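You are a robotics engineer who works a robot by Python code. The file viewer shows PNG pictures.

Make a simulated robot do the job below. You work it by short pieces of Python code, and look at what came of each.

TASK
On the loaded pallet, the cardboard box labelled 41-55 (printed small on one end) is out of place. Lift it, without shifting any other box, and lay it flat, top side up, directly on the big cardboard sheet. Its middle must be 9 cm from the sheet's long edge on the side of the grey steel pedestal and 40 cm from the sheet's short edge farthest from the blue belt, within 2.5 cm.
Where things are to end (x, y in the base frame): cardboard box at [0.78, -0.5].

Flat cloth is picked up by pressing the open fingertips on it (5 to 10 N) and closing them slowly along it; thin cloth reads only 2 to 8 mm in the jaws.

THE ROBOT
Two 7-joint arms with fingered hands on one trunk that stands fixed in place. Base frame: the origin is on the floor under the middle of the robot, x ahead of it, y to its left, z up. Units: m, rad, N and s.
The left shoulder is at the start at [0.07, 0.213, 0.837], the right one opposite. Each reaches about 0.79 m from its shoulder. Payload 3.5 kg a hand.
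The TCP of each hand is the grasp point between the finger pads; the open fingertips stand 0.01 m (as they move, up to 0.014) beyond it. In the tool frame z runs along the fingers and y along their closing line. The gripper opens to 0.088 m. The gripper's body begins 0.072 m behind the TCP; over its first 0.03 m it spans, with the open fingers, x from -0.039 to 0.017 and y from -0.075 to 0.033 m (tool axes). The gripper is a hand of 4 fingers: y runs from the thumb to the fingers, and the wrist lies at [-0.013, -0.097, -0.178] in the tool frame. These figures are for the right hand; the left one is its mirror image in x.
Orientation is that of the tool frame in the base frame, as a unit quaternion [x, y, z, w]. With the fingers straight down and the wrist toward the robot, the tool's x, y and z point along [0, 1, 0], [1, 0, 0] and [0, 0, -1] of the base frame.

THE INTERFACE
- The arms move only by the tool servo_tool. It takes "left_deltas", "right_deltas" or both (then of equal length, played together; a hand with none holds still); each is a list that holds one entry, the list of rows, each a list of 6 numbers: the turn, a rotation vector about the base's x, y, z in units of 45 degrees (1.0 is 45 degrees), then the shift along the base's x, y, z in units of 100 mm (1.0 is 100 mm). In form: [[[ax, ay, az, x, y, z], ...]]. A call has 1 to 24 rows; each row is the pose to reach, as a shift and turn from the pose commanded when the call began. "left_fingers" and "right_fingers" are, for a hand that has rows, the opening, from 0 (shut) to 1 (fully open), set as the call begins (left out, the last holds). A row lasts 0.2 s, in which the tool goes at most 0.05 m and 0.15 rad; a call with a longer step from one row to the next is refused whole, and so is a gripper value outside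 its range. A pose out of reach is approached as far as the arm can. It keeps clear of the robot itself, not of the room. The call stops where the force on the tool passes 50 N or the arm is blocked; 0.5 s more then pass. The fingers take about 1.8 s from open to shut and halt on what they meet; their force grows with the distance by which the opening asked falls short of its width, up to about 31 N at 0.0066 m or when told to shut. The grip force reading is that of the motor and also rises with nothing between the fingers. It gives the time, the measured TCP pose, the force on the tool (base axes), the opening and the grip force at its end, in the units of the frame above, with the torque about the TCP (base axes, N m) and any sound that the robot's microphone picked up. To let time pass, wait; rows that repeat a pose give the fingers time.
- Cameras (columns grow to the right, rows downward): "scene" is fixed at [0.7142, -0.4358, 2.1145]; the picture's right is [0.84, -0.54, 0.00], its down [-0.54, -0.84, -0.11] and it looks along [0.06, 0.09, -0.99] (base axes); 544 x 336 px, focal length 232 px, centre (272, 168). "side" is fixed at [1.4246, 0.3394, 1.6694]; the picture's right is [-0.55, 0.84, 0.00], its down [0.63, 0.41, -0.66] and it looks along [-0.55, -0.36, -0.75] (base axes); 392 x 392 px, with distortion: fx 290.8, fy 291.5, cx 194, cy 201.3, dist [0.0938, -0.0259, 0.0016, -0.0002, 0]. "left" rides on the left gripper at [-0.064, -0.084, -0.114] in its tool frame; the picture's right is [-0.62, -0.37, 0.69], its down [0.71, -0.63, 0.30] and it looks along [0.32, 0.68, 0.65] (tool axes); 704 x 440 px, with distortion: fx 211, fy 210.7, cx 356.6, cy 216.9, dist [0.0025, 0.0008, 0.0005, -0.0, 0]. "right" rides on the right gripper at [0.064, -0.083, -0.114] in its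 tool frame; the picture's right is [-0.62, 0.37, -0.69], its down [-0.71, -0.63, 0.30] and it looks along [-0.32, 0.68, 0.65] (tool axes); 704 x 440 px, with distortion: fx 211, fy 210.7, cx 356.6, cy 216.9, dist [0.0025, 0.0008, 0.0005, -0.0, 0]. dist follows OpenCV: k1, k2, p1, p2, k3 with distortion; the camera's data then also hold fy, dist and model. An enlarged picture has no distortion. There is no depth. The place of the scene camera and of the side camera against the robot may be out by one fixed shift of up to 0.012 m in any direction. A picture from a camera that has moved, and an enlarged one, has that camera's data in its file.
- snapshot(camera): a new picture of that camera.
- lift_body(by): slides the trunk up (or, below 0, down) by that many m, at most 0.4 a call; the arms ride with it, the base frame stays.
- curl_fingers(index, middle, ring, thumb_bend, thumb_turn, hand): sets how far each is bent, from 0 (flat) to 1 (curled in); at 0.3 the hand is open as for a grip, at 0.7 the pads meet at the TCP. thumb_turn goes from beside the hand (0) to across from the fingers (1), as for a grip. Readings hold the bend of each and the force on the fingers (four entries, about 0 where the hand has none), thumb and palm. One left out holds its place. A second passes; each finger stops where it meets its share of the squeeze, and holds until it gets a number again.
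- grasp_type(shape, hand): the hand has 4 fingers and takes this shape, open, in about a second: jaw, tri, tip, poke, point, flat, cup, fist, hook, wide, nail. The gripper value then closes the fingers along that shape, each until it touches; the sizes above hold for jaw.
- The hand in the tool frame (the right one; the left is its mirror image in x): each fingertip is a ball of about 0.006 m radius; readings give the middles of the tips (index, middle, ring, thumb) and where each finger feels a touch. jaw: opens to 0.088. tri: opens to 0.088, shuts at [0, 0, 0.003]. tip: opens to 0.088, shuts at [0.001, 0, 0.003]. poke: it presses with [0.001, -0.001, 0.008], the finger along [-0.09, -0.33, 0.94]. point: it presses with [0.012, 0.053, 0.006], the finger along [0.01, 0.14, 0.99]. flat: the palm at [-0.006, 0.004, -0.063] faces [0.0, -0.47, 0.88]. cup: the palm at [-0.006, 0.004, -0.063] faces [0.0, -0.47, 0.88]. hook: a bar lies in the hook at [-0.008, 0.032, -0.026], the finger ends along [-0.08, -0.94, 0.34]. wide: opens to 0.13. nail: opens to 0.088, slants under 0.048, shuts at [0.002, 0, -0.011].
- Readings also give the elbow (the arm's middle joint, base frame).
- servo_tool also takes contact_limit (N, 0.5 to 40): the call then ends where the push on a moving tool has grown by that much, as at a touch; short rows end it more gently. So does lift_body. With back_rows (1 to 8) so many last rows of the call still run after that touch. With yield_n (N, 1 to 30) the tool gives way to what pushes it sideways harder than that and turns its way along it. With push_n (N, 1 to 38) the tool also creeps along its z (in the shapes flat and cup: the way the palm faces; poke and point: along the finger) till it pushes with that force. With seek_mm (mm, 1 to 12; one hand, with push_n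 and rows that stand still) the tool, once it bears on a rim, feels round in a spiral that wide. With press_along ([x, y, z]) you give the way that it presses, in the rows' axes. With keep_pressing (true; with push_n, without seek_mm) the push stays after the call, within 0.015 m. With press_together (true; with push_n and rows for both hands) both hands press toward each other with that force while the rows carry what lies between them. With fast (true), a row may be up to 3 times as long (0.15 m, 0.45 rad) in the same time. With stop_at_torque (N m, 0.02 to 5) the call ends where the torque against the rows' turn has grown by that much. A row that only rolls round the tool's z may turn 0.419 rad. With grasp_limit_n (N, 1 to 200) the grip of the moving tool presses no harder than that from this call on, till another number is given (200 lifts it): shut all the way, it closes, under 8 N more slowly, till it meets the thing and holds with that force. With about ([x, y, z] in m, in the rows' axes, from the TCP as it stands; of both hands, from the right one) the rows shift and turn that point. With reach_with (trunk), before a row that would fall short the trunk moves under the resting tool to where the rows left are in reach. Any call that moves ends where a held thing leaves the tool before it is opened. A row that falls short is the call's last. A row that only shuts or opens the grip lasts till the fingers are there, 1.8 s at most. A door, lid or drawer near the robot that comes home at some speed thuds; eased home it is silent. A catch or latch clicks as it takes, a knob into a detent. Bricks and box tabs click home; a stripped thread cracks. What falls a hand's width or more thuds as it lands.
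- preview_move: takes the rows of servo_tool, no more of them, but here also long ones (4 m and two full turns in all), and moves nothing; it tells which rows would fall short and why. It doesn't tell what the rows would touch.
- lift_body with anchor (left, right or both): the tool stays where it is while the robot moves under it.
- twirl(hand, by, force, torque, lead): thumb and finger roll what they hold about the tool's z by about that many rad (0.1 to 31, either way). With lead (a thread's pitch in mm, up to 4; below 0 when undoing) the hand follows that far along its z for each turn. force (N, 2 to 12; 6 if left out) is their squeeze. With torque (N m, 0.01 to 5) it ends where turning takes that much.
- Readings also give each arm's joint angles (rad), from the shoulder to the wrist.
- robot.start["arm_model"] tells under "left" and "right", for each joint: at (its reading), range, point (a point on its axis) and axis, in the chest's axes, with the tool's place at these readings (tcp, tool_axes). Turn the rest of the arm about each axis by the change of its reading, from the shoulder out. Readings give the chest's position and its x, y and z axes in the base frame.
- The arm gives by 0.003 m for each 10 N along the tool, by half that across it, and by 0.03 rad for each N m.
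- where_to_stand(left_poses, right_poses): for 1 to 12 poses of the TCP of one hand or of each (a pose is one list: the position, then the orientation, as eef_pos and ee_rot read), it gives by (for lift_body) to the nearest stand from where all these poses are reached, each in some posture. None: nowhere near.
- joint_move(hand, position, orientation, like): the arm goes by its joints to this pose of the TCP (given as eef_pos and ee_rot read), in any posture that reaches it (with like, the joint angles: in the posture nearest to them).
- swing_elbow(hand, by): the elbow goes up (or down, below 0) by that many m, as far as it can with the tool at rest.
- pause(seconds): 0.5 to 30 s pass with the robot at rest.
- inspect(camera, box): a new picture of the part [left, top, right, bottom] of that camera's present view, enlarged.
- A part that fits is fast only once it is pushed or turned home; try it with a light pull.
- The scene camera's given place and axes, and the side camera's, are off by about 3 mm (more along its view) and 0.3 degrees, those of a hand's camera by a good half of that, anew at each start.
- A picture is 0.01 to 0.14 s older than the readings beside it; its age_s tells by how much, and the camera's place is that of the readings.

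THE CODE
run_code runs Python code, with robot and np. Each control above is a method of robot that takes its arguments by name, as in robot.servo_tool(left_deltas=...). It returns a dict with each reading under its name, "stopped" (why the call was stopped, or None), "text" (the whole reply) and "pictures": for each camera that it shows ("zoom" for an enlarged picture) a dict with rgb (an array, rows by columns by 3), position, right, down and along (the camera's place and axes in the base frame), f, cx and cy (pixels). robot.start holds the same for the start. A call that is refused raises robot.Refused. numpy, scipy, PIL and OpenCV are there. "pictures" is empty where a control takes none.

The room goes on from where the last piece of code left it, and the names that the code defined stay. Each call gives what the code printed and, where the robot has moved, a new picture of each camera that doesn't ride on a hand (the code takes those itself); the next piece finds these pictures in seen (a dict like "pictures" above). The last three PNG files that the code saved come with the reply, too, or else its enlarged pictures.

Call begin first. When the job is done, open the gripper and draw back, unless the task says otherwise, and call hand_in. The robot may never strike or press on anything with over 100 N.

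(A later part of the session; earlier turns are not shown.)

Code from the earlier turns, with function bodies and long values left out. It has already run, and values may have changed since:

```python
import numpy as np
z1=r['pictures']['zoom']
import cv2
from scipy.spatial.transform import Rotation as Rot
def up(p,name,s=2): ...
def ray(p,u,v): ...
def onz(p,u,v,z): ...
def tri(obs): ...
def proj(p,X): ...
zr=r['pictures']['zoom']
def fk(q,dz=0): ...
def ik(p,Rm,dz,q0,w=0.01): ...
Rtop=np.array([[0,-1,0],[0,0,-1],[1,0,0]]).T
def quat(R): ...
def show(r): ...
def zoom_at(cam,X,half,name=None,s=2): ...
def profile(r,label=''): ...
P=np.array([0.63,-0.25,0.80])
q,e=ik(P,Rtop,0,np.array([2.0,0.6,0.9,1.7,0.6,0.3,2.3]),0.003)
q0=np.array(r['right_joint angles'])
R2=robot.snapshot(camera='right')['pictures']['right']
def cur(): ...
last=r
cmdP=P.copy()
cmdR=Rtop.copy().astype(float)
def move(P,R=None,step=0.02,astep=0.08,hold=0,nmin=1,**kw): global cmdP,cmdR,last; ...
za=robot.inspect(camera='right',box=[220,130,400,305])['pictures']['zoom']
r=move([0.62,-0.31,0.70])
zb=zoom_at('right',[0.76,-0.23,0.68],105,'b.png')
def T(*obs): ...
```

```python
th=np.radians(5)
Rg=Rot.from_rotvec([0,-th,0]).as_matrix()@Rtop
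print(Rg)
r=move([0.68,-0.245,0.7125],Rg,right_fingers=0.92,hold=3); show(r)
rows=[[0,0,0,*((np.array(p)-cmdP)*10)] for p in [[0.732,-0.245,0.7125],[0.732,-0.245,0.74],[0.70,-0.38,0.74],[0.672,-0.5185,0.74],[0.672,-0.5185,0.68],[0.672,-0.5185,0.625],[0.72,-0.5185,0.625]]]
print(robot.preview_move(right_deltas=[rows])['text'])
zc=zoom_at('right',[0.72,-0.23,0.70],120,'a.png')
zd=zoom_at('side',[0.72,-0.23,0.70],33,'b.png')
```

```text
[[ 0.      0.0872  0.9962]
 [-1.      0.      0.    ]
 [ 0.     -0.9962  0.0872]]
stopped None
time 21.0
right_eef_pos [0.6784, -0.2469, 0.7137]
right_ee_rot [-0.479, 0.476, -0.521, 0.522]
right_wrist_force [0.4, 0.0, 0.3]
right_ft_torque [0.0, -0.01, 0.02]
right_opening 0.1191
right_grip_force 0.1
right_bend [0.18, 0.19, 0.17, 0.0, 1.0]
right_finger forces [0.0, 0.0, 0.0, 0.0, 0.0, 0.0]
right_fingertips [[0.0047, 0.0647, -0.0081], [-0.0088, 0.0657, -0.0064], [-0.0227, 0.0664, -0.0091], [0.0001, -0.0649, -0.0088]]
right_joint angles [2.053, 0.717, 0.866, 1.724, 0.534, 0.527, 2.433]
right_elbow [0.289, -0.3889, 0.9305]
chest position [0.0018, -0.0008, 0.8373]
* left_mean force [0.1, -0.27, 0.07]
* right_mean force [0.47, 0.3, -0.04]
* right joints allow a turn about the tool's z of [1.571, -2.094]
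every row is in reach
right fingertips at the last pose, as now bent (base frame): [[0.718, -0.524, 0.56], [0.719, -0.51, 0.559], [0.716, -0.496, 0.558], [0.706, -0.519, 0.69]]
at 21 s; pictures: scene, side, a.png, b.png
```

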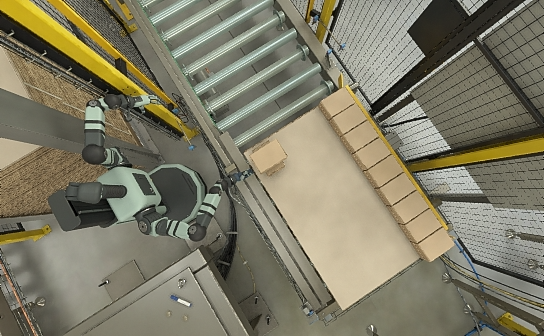

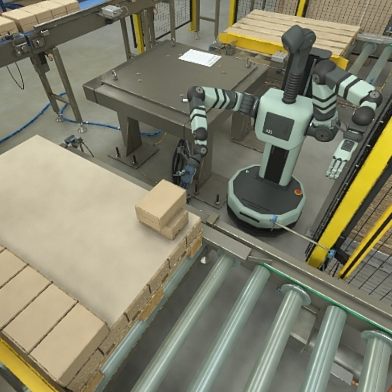

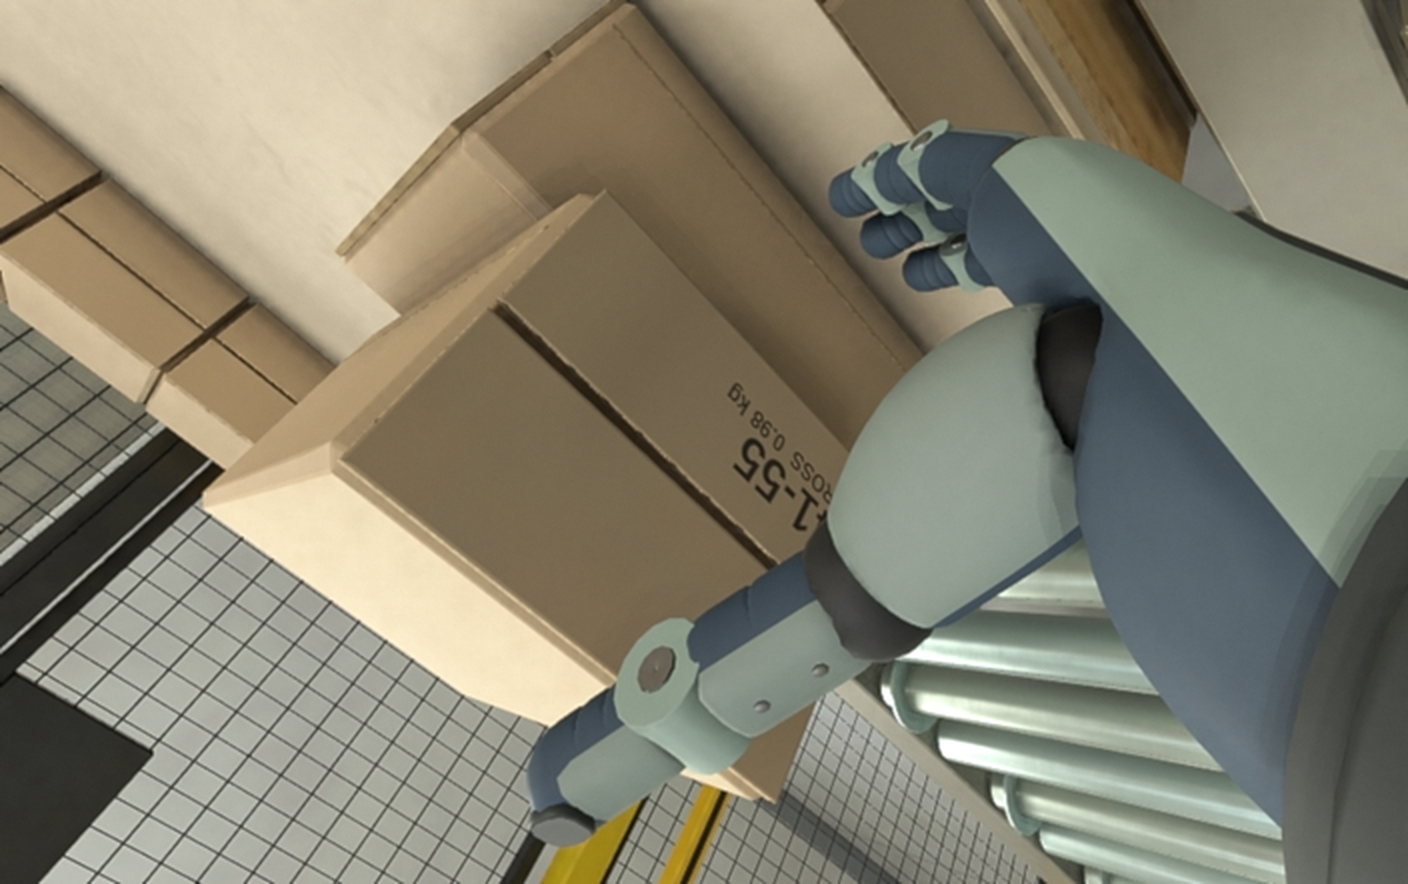

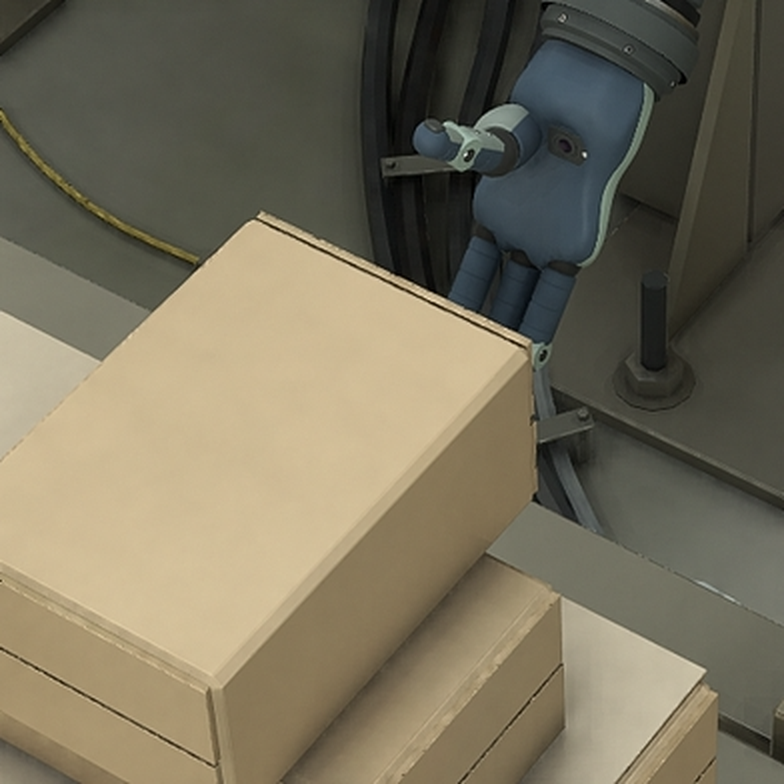

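```python
print('top NR',T((za,572,413),(zb,457,590),(zc,342,459)),'bot NR',T((za,762,221),(zb,663,279),(zc,606,190)),'NL',T((za,938,768),(zb,832,846),(zc,775,802)))
def tipsW(r):
    P=np.array(r['right_eef_pos']);R=Rot.from_quat(r['right_ee_rot']).as_matrix()
    return P+np.array(r['right_fingertips'])@R.T
r=move([0.732,-0.244,0.712],step=0.005,contact_limit=3,hold=2); show(r); print(tipsW(r))
zc2=zoom_at('right',[0.72,-0.23,0.70],130,'a.png')
zd=zoom_at('side',[0.72,-0.23,0.70],33,'b.png')
```

```text
top NR (array([ 0.7134, -0.2924,  0.7555]), array([0.0006, 0.0013, 0.0008])) bot NR (array([ 0.7148, -0.292 ,  0.6724]), array([0.0001, 0.001 , 0.001 ])) NL (array([ 0.7137, -0.169 ,  0.755 ]), array([0.0003, 0.0012, 0.0009]))
stopped None
time 23.8
right_eef_pos [0.7317, -0.2437, 0.7128]
right_ee_rot [0.478, -0.477, 0.521, -0.521]
right_wrist_force [1.3, 1.0, 0.2]
right_ft_torque [0.0, 0.01, 0.02]
right_opening 0.1195
right_grip_force 0.0
right_bend [0.18, 0.19, 0.17, 0.0, 1.0]
right_finger forces [0.1, 0.0, 0.0, 0.1, 0.0, 0.0]
right_fingertips [[0.0047, 0.0647, -0.0081], [-0.0088, 0.0657, -0.0064], [-0.0227, 0.0664, -0.0091], [0.0001, -0.0649, -0.0088]]
right_joint angles [1.967, 0.585, 0.887, 1.44, 0.482, 0.391, 2.388]
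right_elbow [0.3157, -0.3562, 0.9204]
chest position [0.0019, -0.0007, 0.8373]
* left_mean force [-0.39, 0.01, 0.35]
* right_mean force [0.28, 0.03, 0.02]
* right joints allow a turn about the tool's z of [2.269, -5.76]
[[ 0.7293 -0.2485  0.6476]
 [ 0.731  -0.235   0.6468]
 [ 0.7284 -0.2211  0.6458]
 [ 0.7173 -0.2437  0.7767]]
at 24 s; pictures: scene, side, a.png, b.png
```

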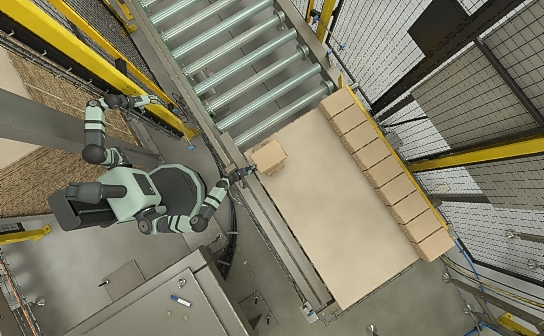

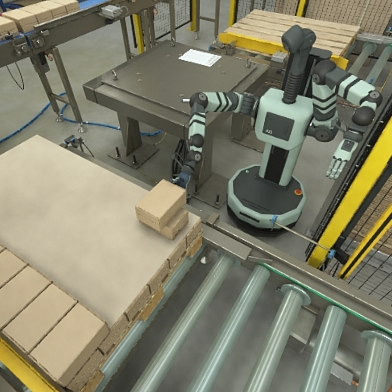

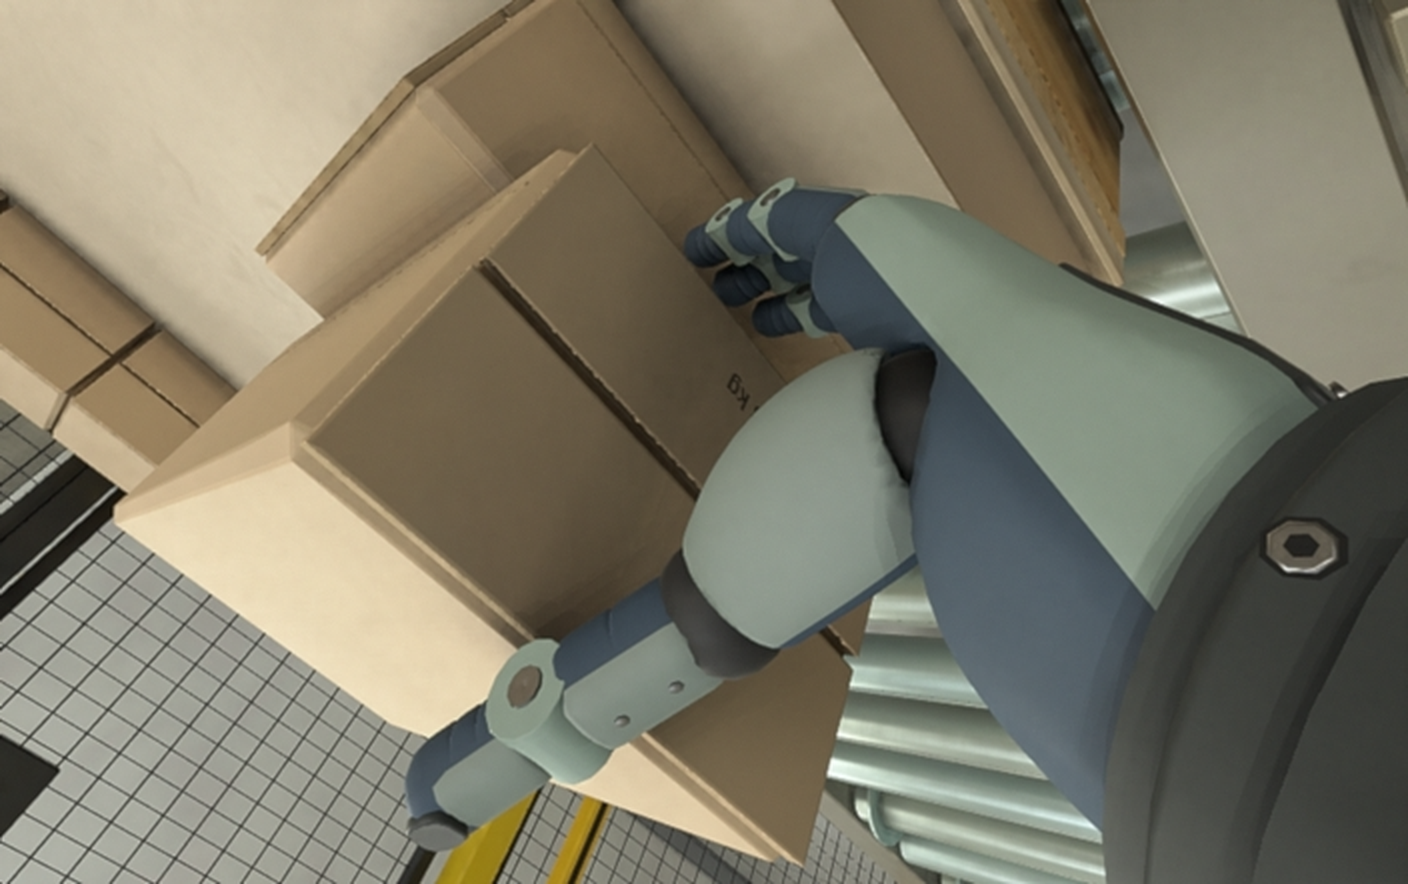

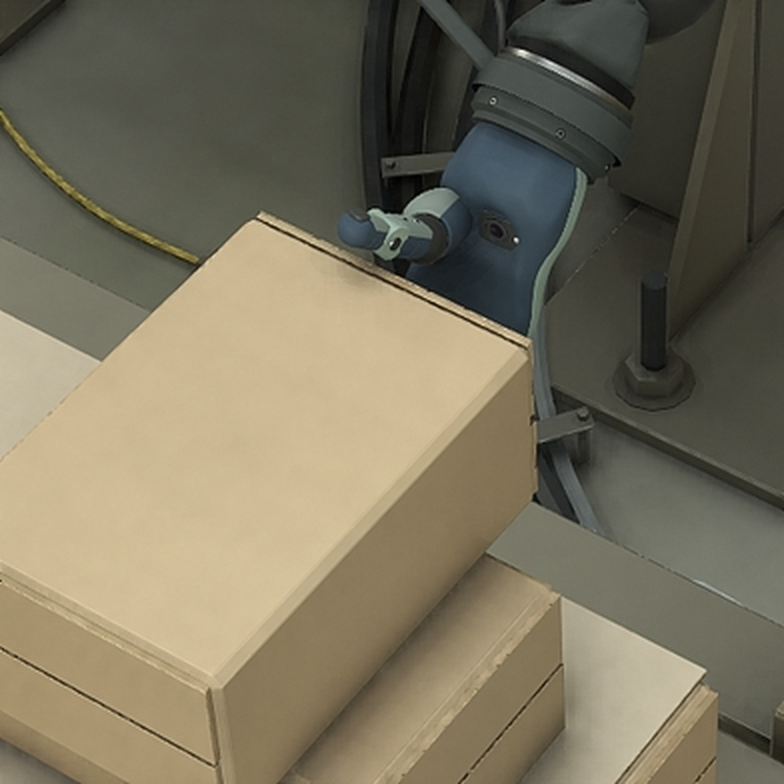

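```python
print('top NR',T((za,572,413),(zb,457,590),(zc,342,459),(zc2,307,441)),'bot NR',T((za,762,221),(zb,663,279),(zc,606,190),(zc2,593,144)))
print('low top NR',T((za,608,176),(zb,522,213),(zc,452,125),(zc2,405,78)))
def brief(r):
    print('P',r['right_eef_pos'],'open',r['right_opening'],'grip',r['right_grip_force'],'F',r.get('right_mean force',r['right_wrist_force']),'T',r['right_ft_torque'],'ff',r['right_finger forces'],'bend',r['right_bend'])
    print('   tips',np.round(tipsW(r),4).tolist())
    for k in r:
        if k not in robot.start and 'mean' not in k and 'joints allow' not in k: print('   *',k,r[k])
for g in [0.82,0.75,0.70]:
    r=move(cmdP,hold=3,right_fingers=g); brief(r)
    if max(r['right_finger forces'])>1.5: break
zc3=zoom_at('right',[0.72,-0.23,0.70],130,'a.png')
zd=zoom_at('side',[0.72,-0.23,0.70],33,'b.png')
```

```text
top NR (array([ 0.7133, -0.2927,  0.7558]), array([0.0003, 0.0016, 0.0004, 0.0009])) bot NR (array([ 0.7157, -0.292 ,  0.672 ]), array([0.0004, 0.0012, 0.0007, 0.0008]))
low top NR (array([ 0.7488, -0.3272,  0.6707]), array([0.0011, 0.0026, 0.0013, 0.0017]))
P [0.7318, -0.2436, 0.7126] open 0.1055 grip 0.0 F [-0.03, -0.25, -0.08] T [0.02, 0.01, -0.02] ff [0.1, 0.1, 0.0, 0.0, 0.0, 0.0] bend [0.24, 0.24, 0.22, 0.0, 1.0]
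   tips [[0.733, -0.2477, 0.6542], [0.7353, -0.2341, 0.6534], [0.7323, -0.2208, 0.6522], [0.7236, -0.2437, 0.7709]]
P [0.7318, -0.2437, 0.7125] open 0.098 grip 0.1 F [-0.39, 0.01, 0.8] T [0.05, -0.01, -0.02] ff [0.1, 0.0, 0.1, 0.0, 0.1, 0.0] bend [0.27, 0.27, 0.26, 0.11, 0.97]
   tips [[0.7366, -0.2485, 0.6582], [0.7372, -0.2348, 0.6578], [0.7344, -0.2206, 0.6567], [0.7251, -0.2447, 0.7683]]
P [0.7313, -0.2426, 0.712] open 0.0863 grip 1.9 F [-1.08, 0.16, 0.8] T [0.01, -0.06, 0.02] ff [8.4, 0.0, 0.0, 0.1, 8.0, 0.1] bend [0.28, 0.33, 0.35, 0.28, 0.97]
   tips [[0.7381, -0.2473, 0.6617], [0.7382, -0.2336, 0.6655], [0.7348, -0.2194, 0.6677], [0.7253, -0.2429, 0.7677]]
   * right_touch [[0.0056, 0.0368, -0.0194], None, None, [0.0008, -0.0474, -0.0121]]
at 29 s; pictures: scene, side, a.png, b.png
```

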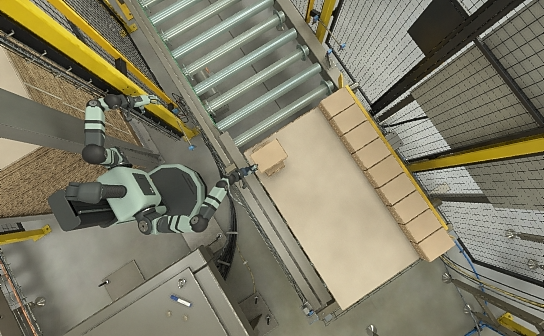

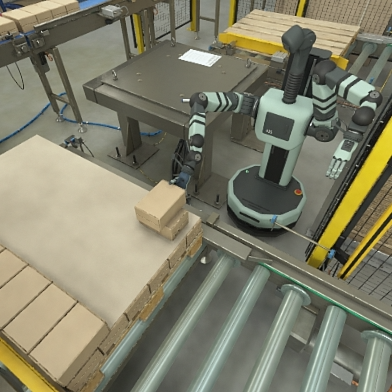

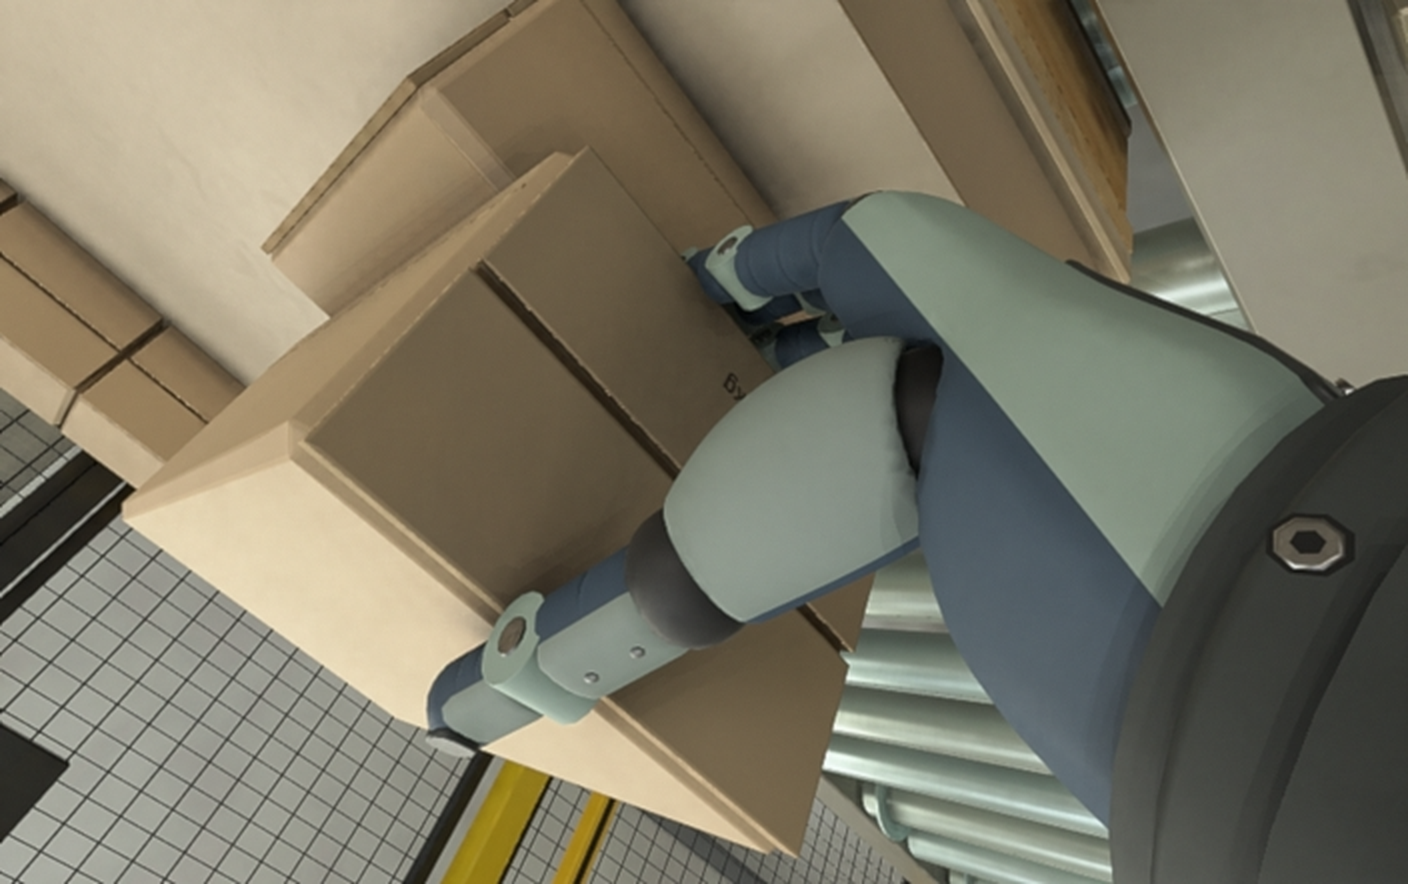

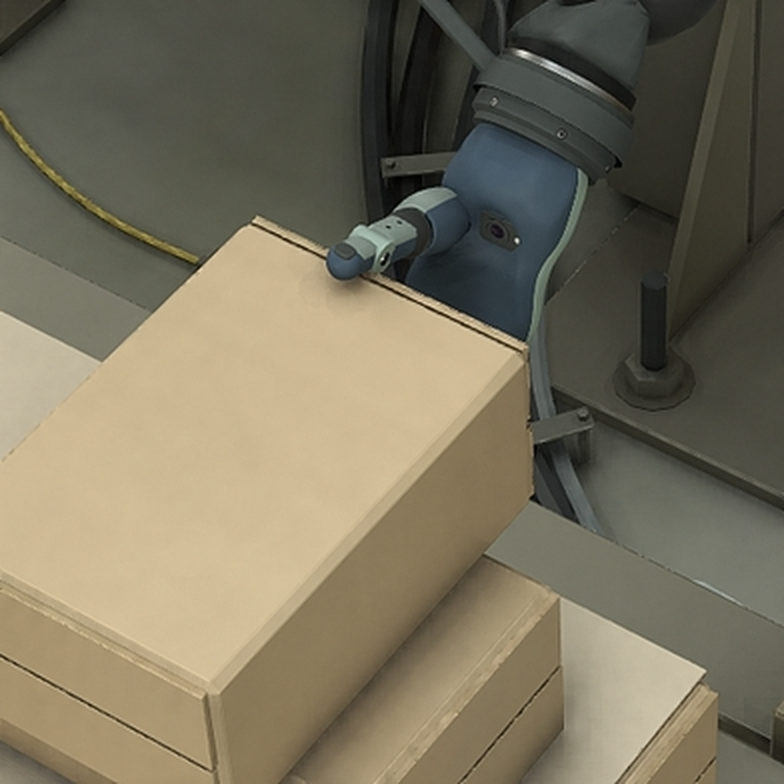

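```python
r=move(cmdP+[0.001,0,-0.003],hold=2); brief(r)
r=move(cmdP,hold=3,right_fingers=0.65); brief(r)
r=move(cmdP,hold=3,right_fingers=0.60); brief(r)
zc3=zoom_at('right',[0.72,-0.23,0.70],130,'a.png')
zd=zoom_at('side',[0.72,-0.23,0.70],33,'b.png')
```

```text
P [0.7326, -0.2426, 0.7114] open 0.0883 grip 0.7 F [-1.16, -0.2, 3.13] T [-0.06, 0.02, 0.01] ff [1.8, 0.0, 0.5, 0.0, 5.8, 0.0] bend [0.31, 0.32, 0.36, 0.34, 0.97]
   tips [[0.7394, -0.2476, 0.6633], [0.7397, -0.2335, 0.665], [0.7364, -0.2197, 0.668], [0.7264, -0.2426, 0.7664]]
   * right_touch [[0.0065, 0.0369, -0.0195], None, [-0.0225, 0.0385, -0.0002], [0.0017, -0.0475, -0.0123]]
P [0.7321, -0.2434, 0.7134] open 0.0866 grip 10.8 F [-1.47, -0.14, 3.68] T [0.01, -0.04, -0.01] ff [7.1, 1.3, 1.5, 0.0, 14.3, 0.0] bend [0.31, 0.34, 0.35, 0.27, 0.97]
   tips [[0.739, -0.2484, 0.6653], [0.7398, -0.2346, 0.6689], [0.736, -0.2205, 0.67], [0.7269, -0.2432, 0.7671]]
   * right_touch [[0.0071, 0.0384, -0.0188], [-0.0101, 0.0399, 0.0041], [-0.0231, 0.0395, 0.0008], [0.0015, -0.0458, -0.0106]]
P [0.732, -0.2434, 0.7134] open 0.0862 grip 26.2 F [-1.08, -0.12, 4.38] T [0.04, -0.1, 0.0] ff [19.0, 4.5, 2.5, 0.1, 29.4, 0.1] bend [0.3, 0.35, 0.35, 0.33, 0.97]
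   tips [[0.7389, -0.2484, 0.6653], [0.7403, -0.2338, 0.6695], [0.7371, -0.2205, 0.6699], [0.7281, -0.2427, 0.7655]]
   * right_touch [[0.0057, 0.0375, -0.0174], [-0.0088, 0.0402, 0.0036], [-0.0227, 0.0403, 0.0012], [0.0007, -0.0448, -0.0084]]
at 33 s; pictures: scene, side, a.png, b.png
```

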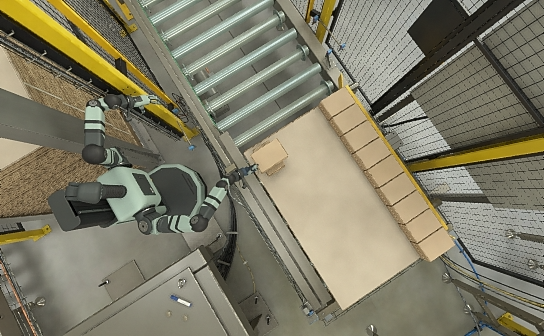

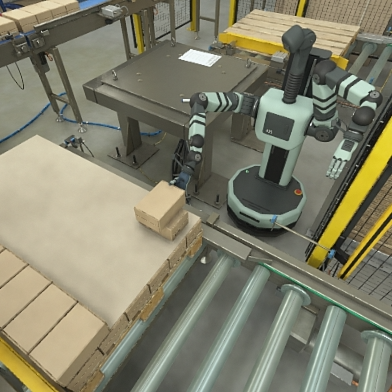

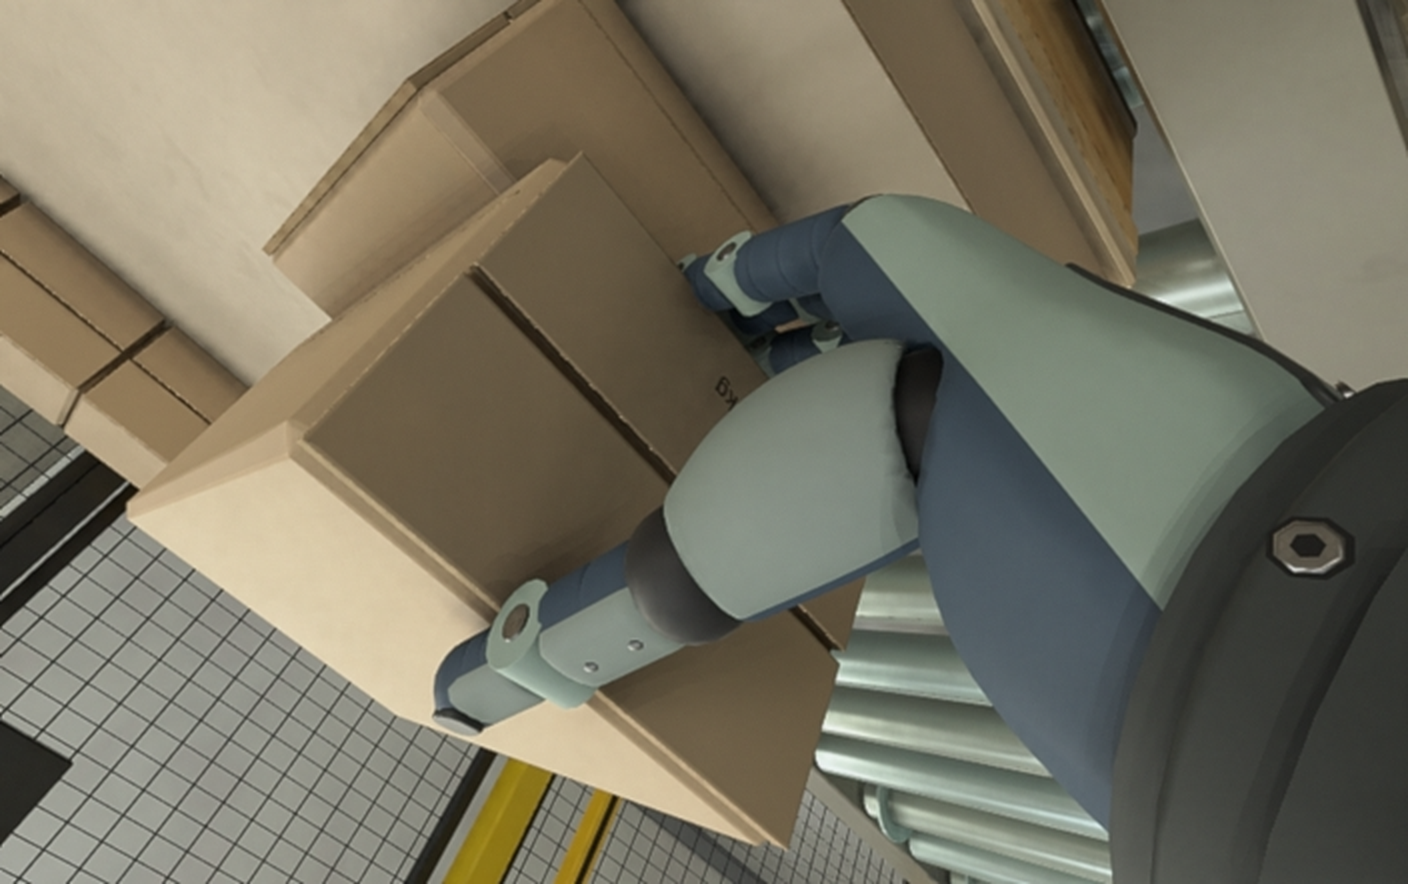

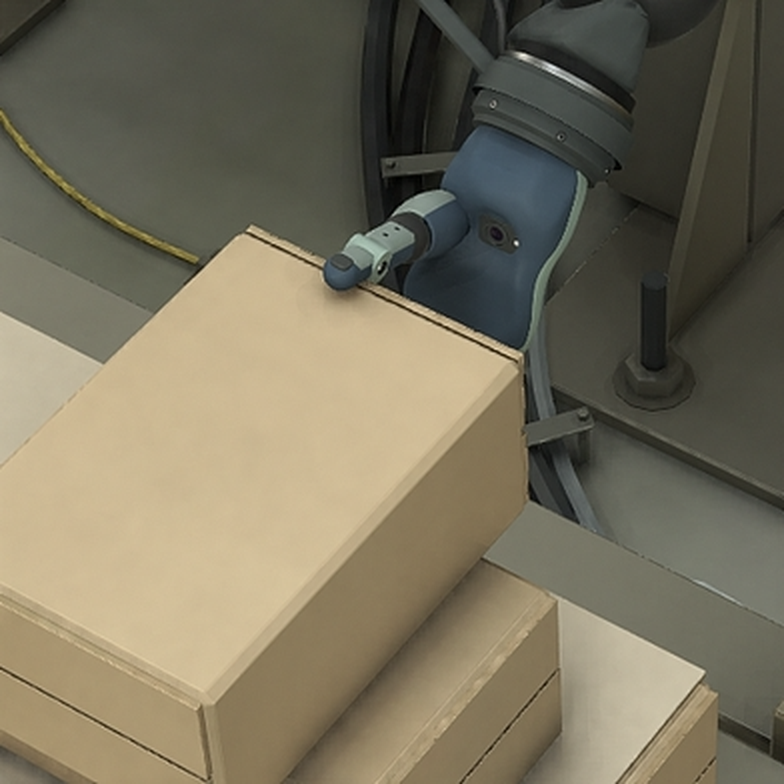

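```python
def lowcheck(name='a.png'):
    z=robot.inspect(camera='side',box=[120,165,210,255])['pictures']['zoom']
    a=cv2.cvtColor(z1['rgb'],cv2.COLOR_RGB2GRAY).astype(np.float32);b=cv2.cvtColor(z['rgb'],cv2.COLOR_RGB2GRAY).astype(np.float32)
    out=[]
    for nm,(x0,y0,x1,y1) in [('label56',(232,272,275,315)),('layer',(275,300,300,335))]:
        t=a[y0:y1,x0:x1]; m=cv2.matchTemplate(b[y0-15:y1+15,x0-15:x1+15],t,cv2.TM_CCOEFF_NORMED)
        j,i=np.unravel_index(m.argmax(),m.shape)
        sub=lambda l,c,r_:0.5*(l-r_)/(l-2*c+r_)
        dx=i-15+sub(m[j,i-1],m[j,i],m[j,i+1]);dy=j-15+sub(m[j-1,i],m[j,i],m[j+1,i])
        u,v=(x0+x1)/2,(y0+y1)/2
        print(nm,round(dx,2),round(dy,2),m.max().round(3),'shift',(onz(z1,u+dx,v+dy,0.6)-onz(z1,u,v,0.6)).round(4))
    if name: up({'rgb':np.hstack([z1['rgb'],z['rgb']])},name)
    return z
lowcheck()
r=robot.pause(seconds=2); last=r; brief(r)
```

```text
label56 -1.15 1.8 0.928 shift [0.0025 0.0003 0.    ]
layer 0.04 0.11 0.976 shift [0.0001 0.0001 0.    ]
P [0.7322, -0.2431, 0.7106] open 0.0851 grip 30.7 F [-0.53, 0.08, 3.78] T [0.02, -0.19, -0.02] ff [25.4, 5.5, 2.7, 0.1, 35.8, 0.0] bend [0.31, 0.36, 0.37, 0.3, 0.97]
   tips [[0.7396, -0.2481, 0.6631], [0.7414, -0.2336, 0.6681], [0.7373, -0.2203, 0.6686], [0.7284, -0.2424, 0.7627]]
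   * right_touch [[0.0058, 0.0372, -0.0153], [-0.0098, 0.0392, 0.0051], [-0.0232, 0.038, 0.0012], [0.0, -0.0454, -0.0058]]
at 35 s; pictures: scene, side, a.png
```

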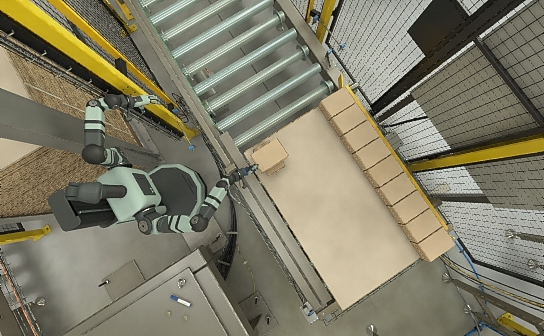

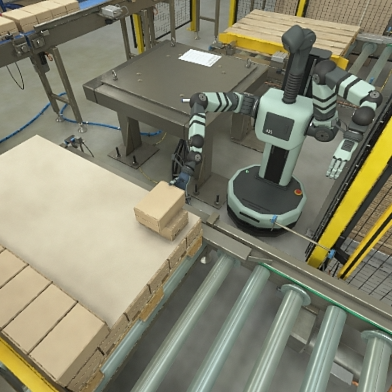

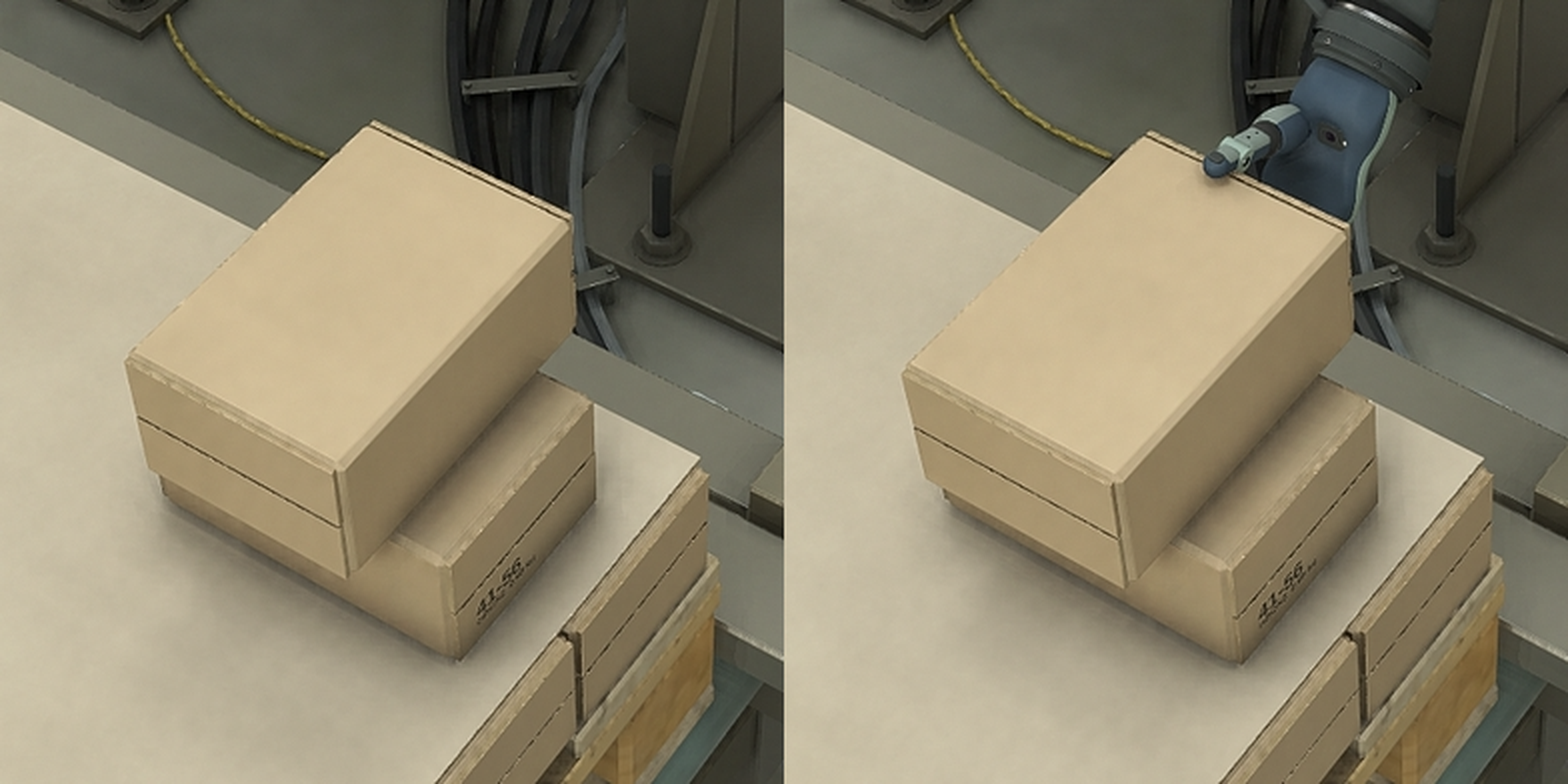

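```python
lowcheck(None)
r=move(cmdP,hold=3,right_fingers=0.85); brief(r)
r=move(cmdP+[-0.02,0,0.002],step=0.005,hold=1); brief(r)
lowcheck()
zc4=zoom_at('right',[0.72,-0.23,0.70],130,'b.png')
```

```text
label56 -1.11 1.95 0.927 shift [0.0026 0.0005 0.    ]
layer 0.04 0.11 0.977 shift [0.0001 0.0001 0.    ]
P [0.7327, -0.2417, 0.7102] open 0.1118 grip 0.1 F [-0.23, 0.06, 0.88] T [0.01, 0.0, 0.0] ff [0.1, 0.0, 0.0, 0.0, 0.1, 0.0] bend [0.23, 0.23, 0.21, 0.0, 1.0]
   tips [[0.7329, -0.2472, 0.6497], [0.7347, -0.2314, 0.6488], [0.7322, -0.2188, 0.6491], [0.722, -0.2413, 0.7713]]
P [0.7124, -0.2441, 0.713] open 0.1118 grip 0.1 F [0.1, -0.3, 0.0] T [-0.01, 0.0, 0.0] ff [0.0, 0.0, 0.0, 0.1, 0.0, 0.0] bend [0.23, 0.23, 0.21, 0.0, 1.0]
   tips [[0.7126, -0.2496, 0.6525], [0.7144, -0.2338, 0.6516], [0.7119, -0.2212, 0.6519], [0.7017, -0.2437, 0.7741]]
label56 -1.15 1.93 0.919 shift [0.0026 0.0004 0.    ]
layer 0.07 0.15 0.971 shift [0.0001 0.0002 0.    ]
at 38 s; pictures: scene, side, a.png, b.png
```

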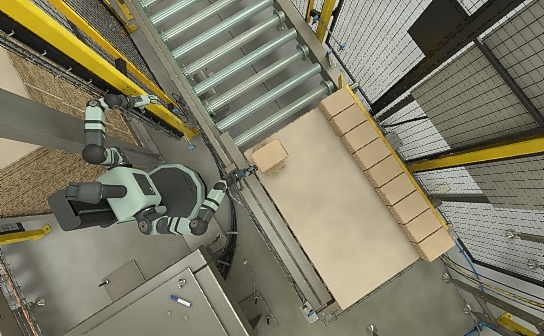

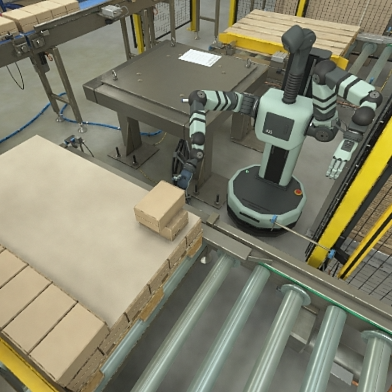

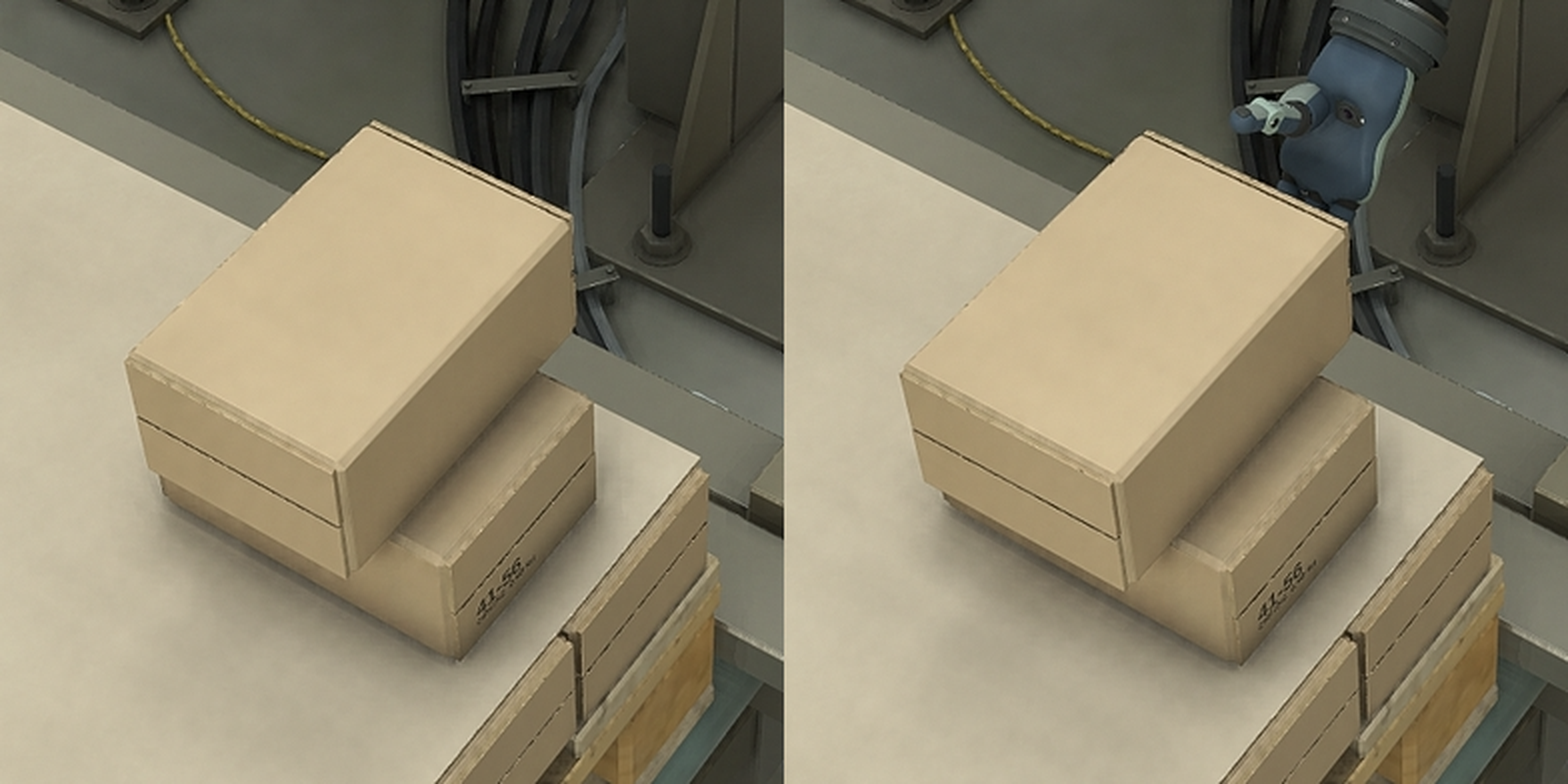

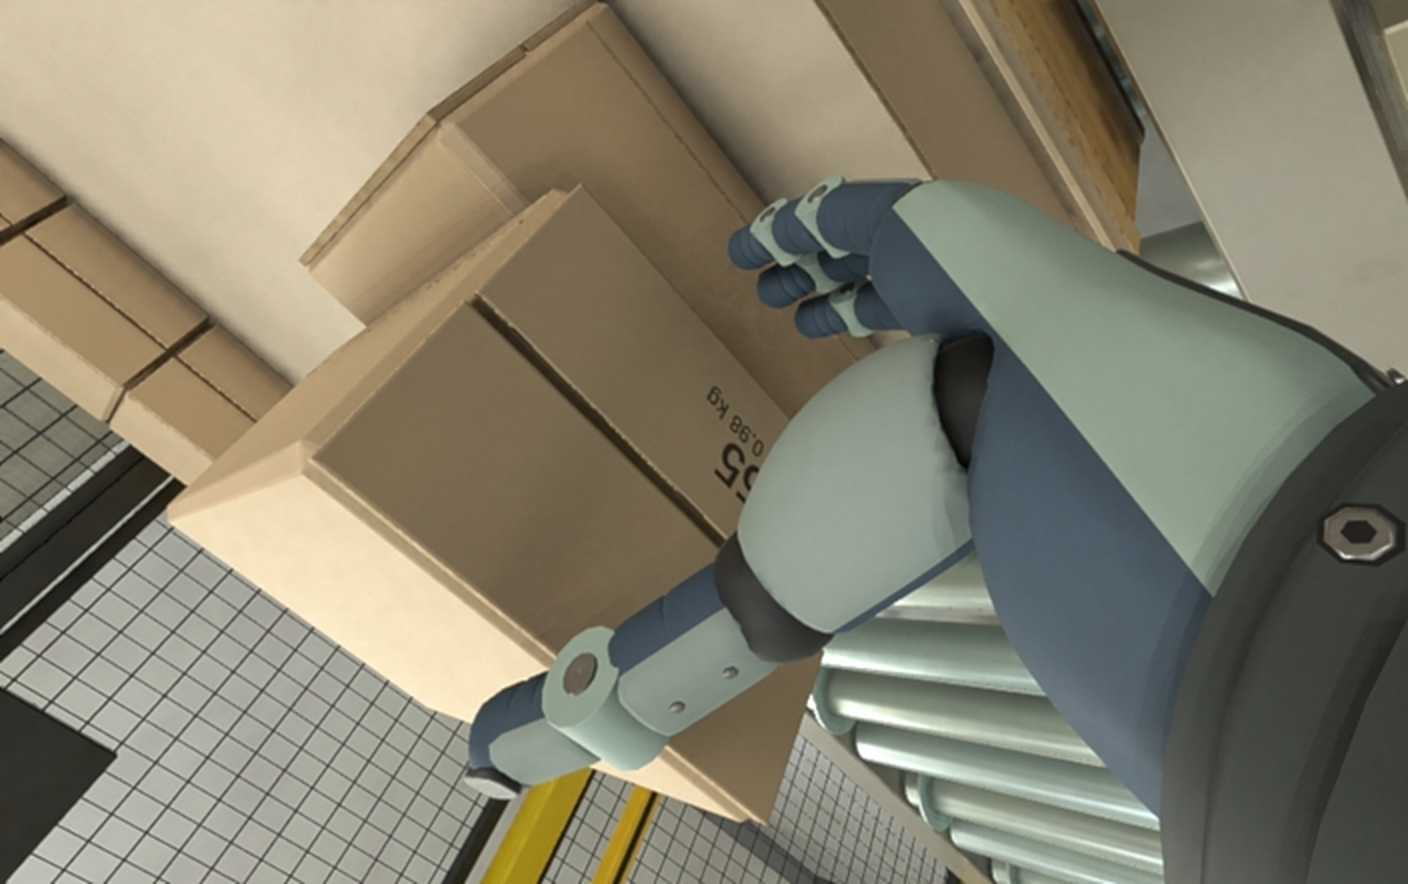

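```python
print('NR top',onz(zc4,313/2,458/2,0.7558),'NL top',onz(zc4,768/2,824/2,0.755),'NR bot',onz(zc4,581/2,184/2,0.672),'lowNR',onz(zc4,429/2,114/2,0.6707))
print('before NR top',onz(zc2,307/2,441/2,0.7558),'NL top',onz(zc2,805/2,866/2,0.755),'NR bot',onz(zc2,593/2,144/2,0.672),'lowNR',onz(zc2,405/2,78/2,0.6707))
Rg=Rot.from_rotvec([0,-np.radians(2),0]).as_matrix()@Rtop
r=move([0.712,-0.257,0.7155],Rg,step=0.005,hold=1); brief(r)
r=robot.curl_fingers(index=0.12,middle=0.24,ring=0.24,thumb_bend=0.15,thumb_turn=1,hand='right'); last=r; brief(r)
r=move([0.734,-0.257,0.7155],step=0.004,contact_limit=2,hold=2); brief(r)
zc5=zoom_at('right',[0.72,-0.23,0.70],130,'a.png')
zd=zoom_at('side',[0.72,-0.23,0.70],33,'b.png')
```

```text
NR top [ 0.7239 -0.2932  0.7558] NL top [ 0.7232 -0.167   0.755 ] NR bot [ 0.7248 -0.293   0.672 ] lowNR [ 0.7528 -0.3284  0.6707]
before NR top [ 0.7156 -0.293   0.7558] NL top [ 0.7159 -0.1674  0.755 ] NR bot [ 0.7166 -0.2925  0.672 ] lowNR [ 0.7504 -0.3287  0.6707]
P [0.7118, -0.2581, 0.7163] open 0.1118 grip 0.0 F [-0.2, -0.6, 0.1] T [-0.01, -0.03, 0.0] ff [0.0, 0.0, 0.0, 0.0, 0.0, 0.1] bend [0.23, 0.23, 0.21, 0.0, 1.0]
   tips [[0.7087, -0.2632, 0.6558], [0.7104, -0.2474, 0.655], [0.7079, -0.2348, 0.6555], [0.7045, -0.2581, 0.7779]]
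P [0.7118, -0.2577, 0.7162] open 0.1154 grip 0.0 F [0.09, 0.07, 0.0] T [0.0, -0.01, 0.0] ff [0.0, 0.1, 0.0, 0.0, 0.0, 0.0] bend [0.11, 0.24, 0.24, 0.19, 0.96]
   tips [[0.7038, -0.2654, 0.6459], [0.716, -0.2467, 0.6583], [0.7102, -0.2334, 0.6592], [0.7059, -0.2592, 0.7762]]
P [0.7351, -0.2571, 0.7163] open 0.1159 grip 0.1 F [-0.05, 0.1, 0.02] T [0.02, -0.01, 0.0] ff [0.0, 0.0, 0.0, 0.0, 0.0, 0.0] bend [0.11, 0.24, 0.24, 0.15, 0.97]
   tips [[0.7272, -0.2649, 0.646], [0.7393, -0.2461, 0.6584], [0.7335, -0.2328, 0.6592], [0.7291, -0.2585, 0.7763]]
at 42 s; pictures: scene, side, a.png, b.png
```

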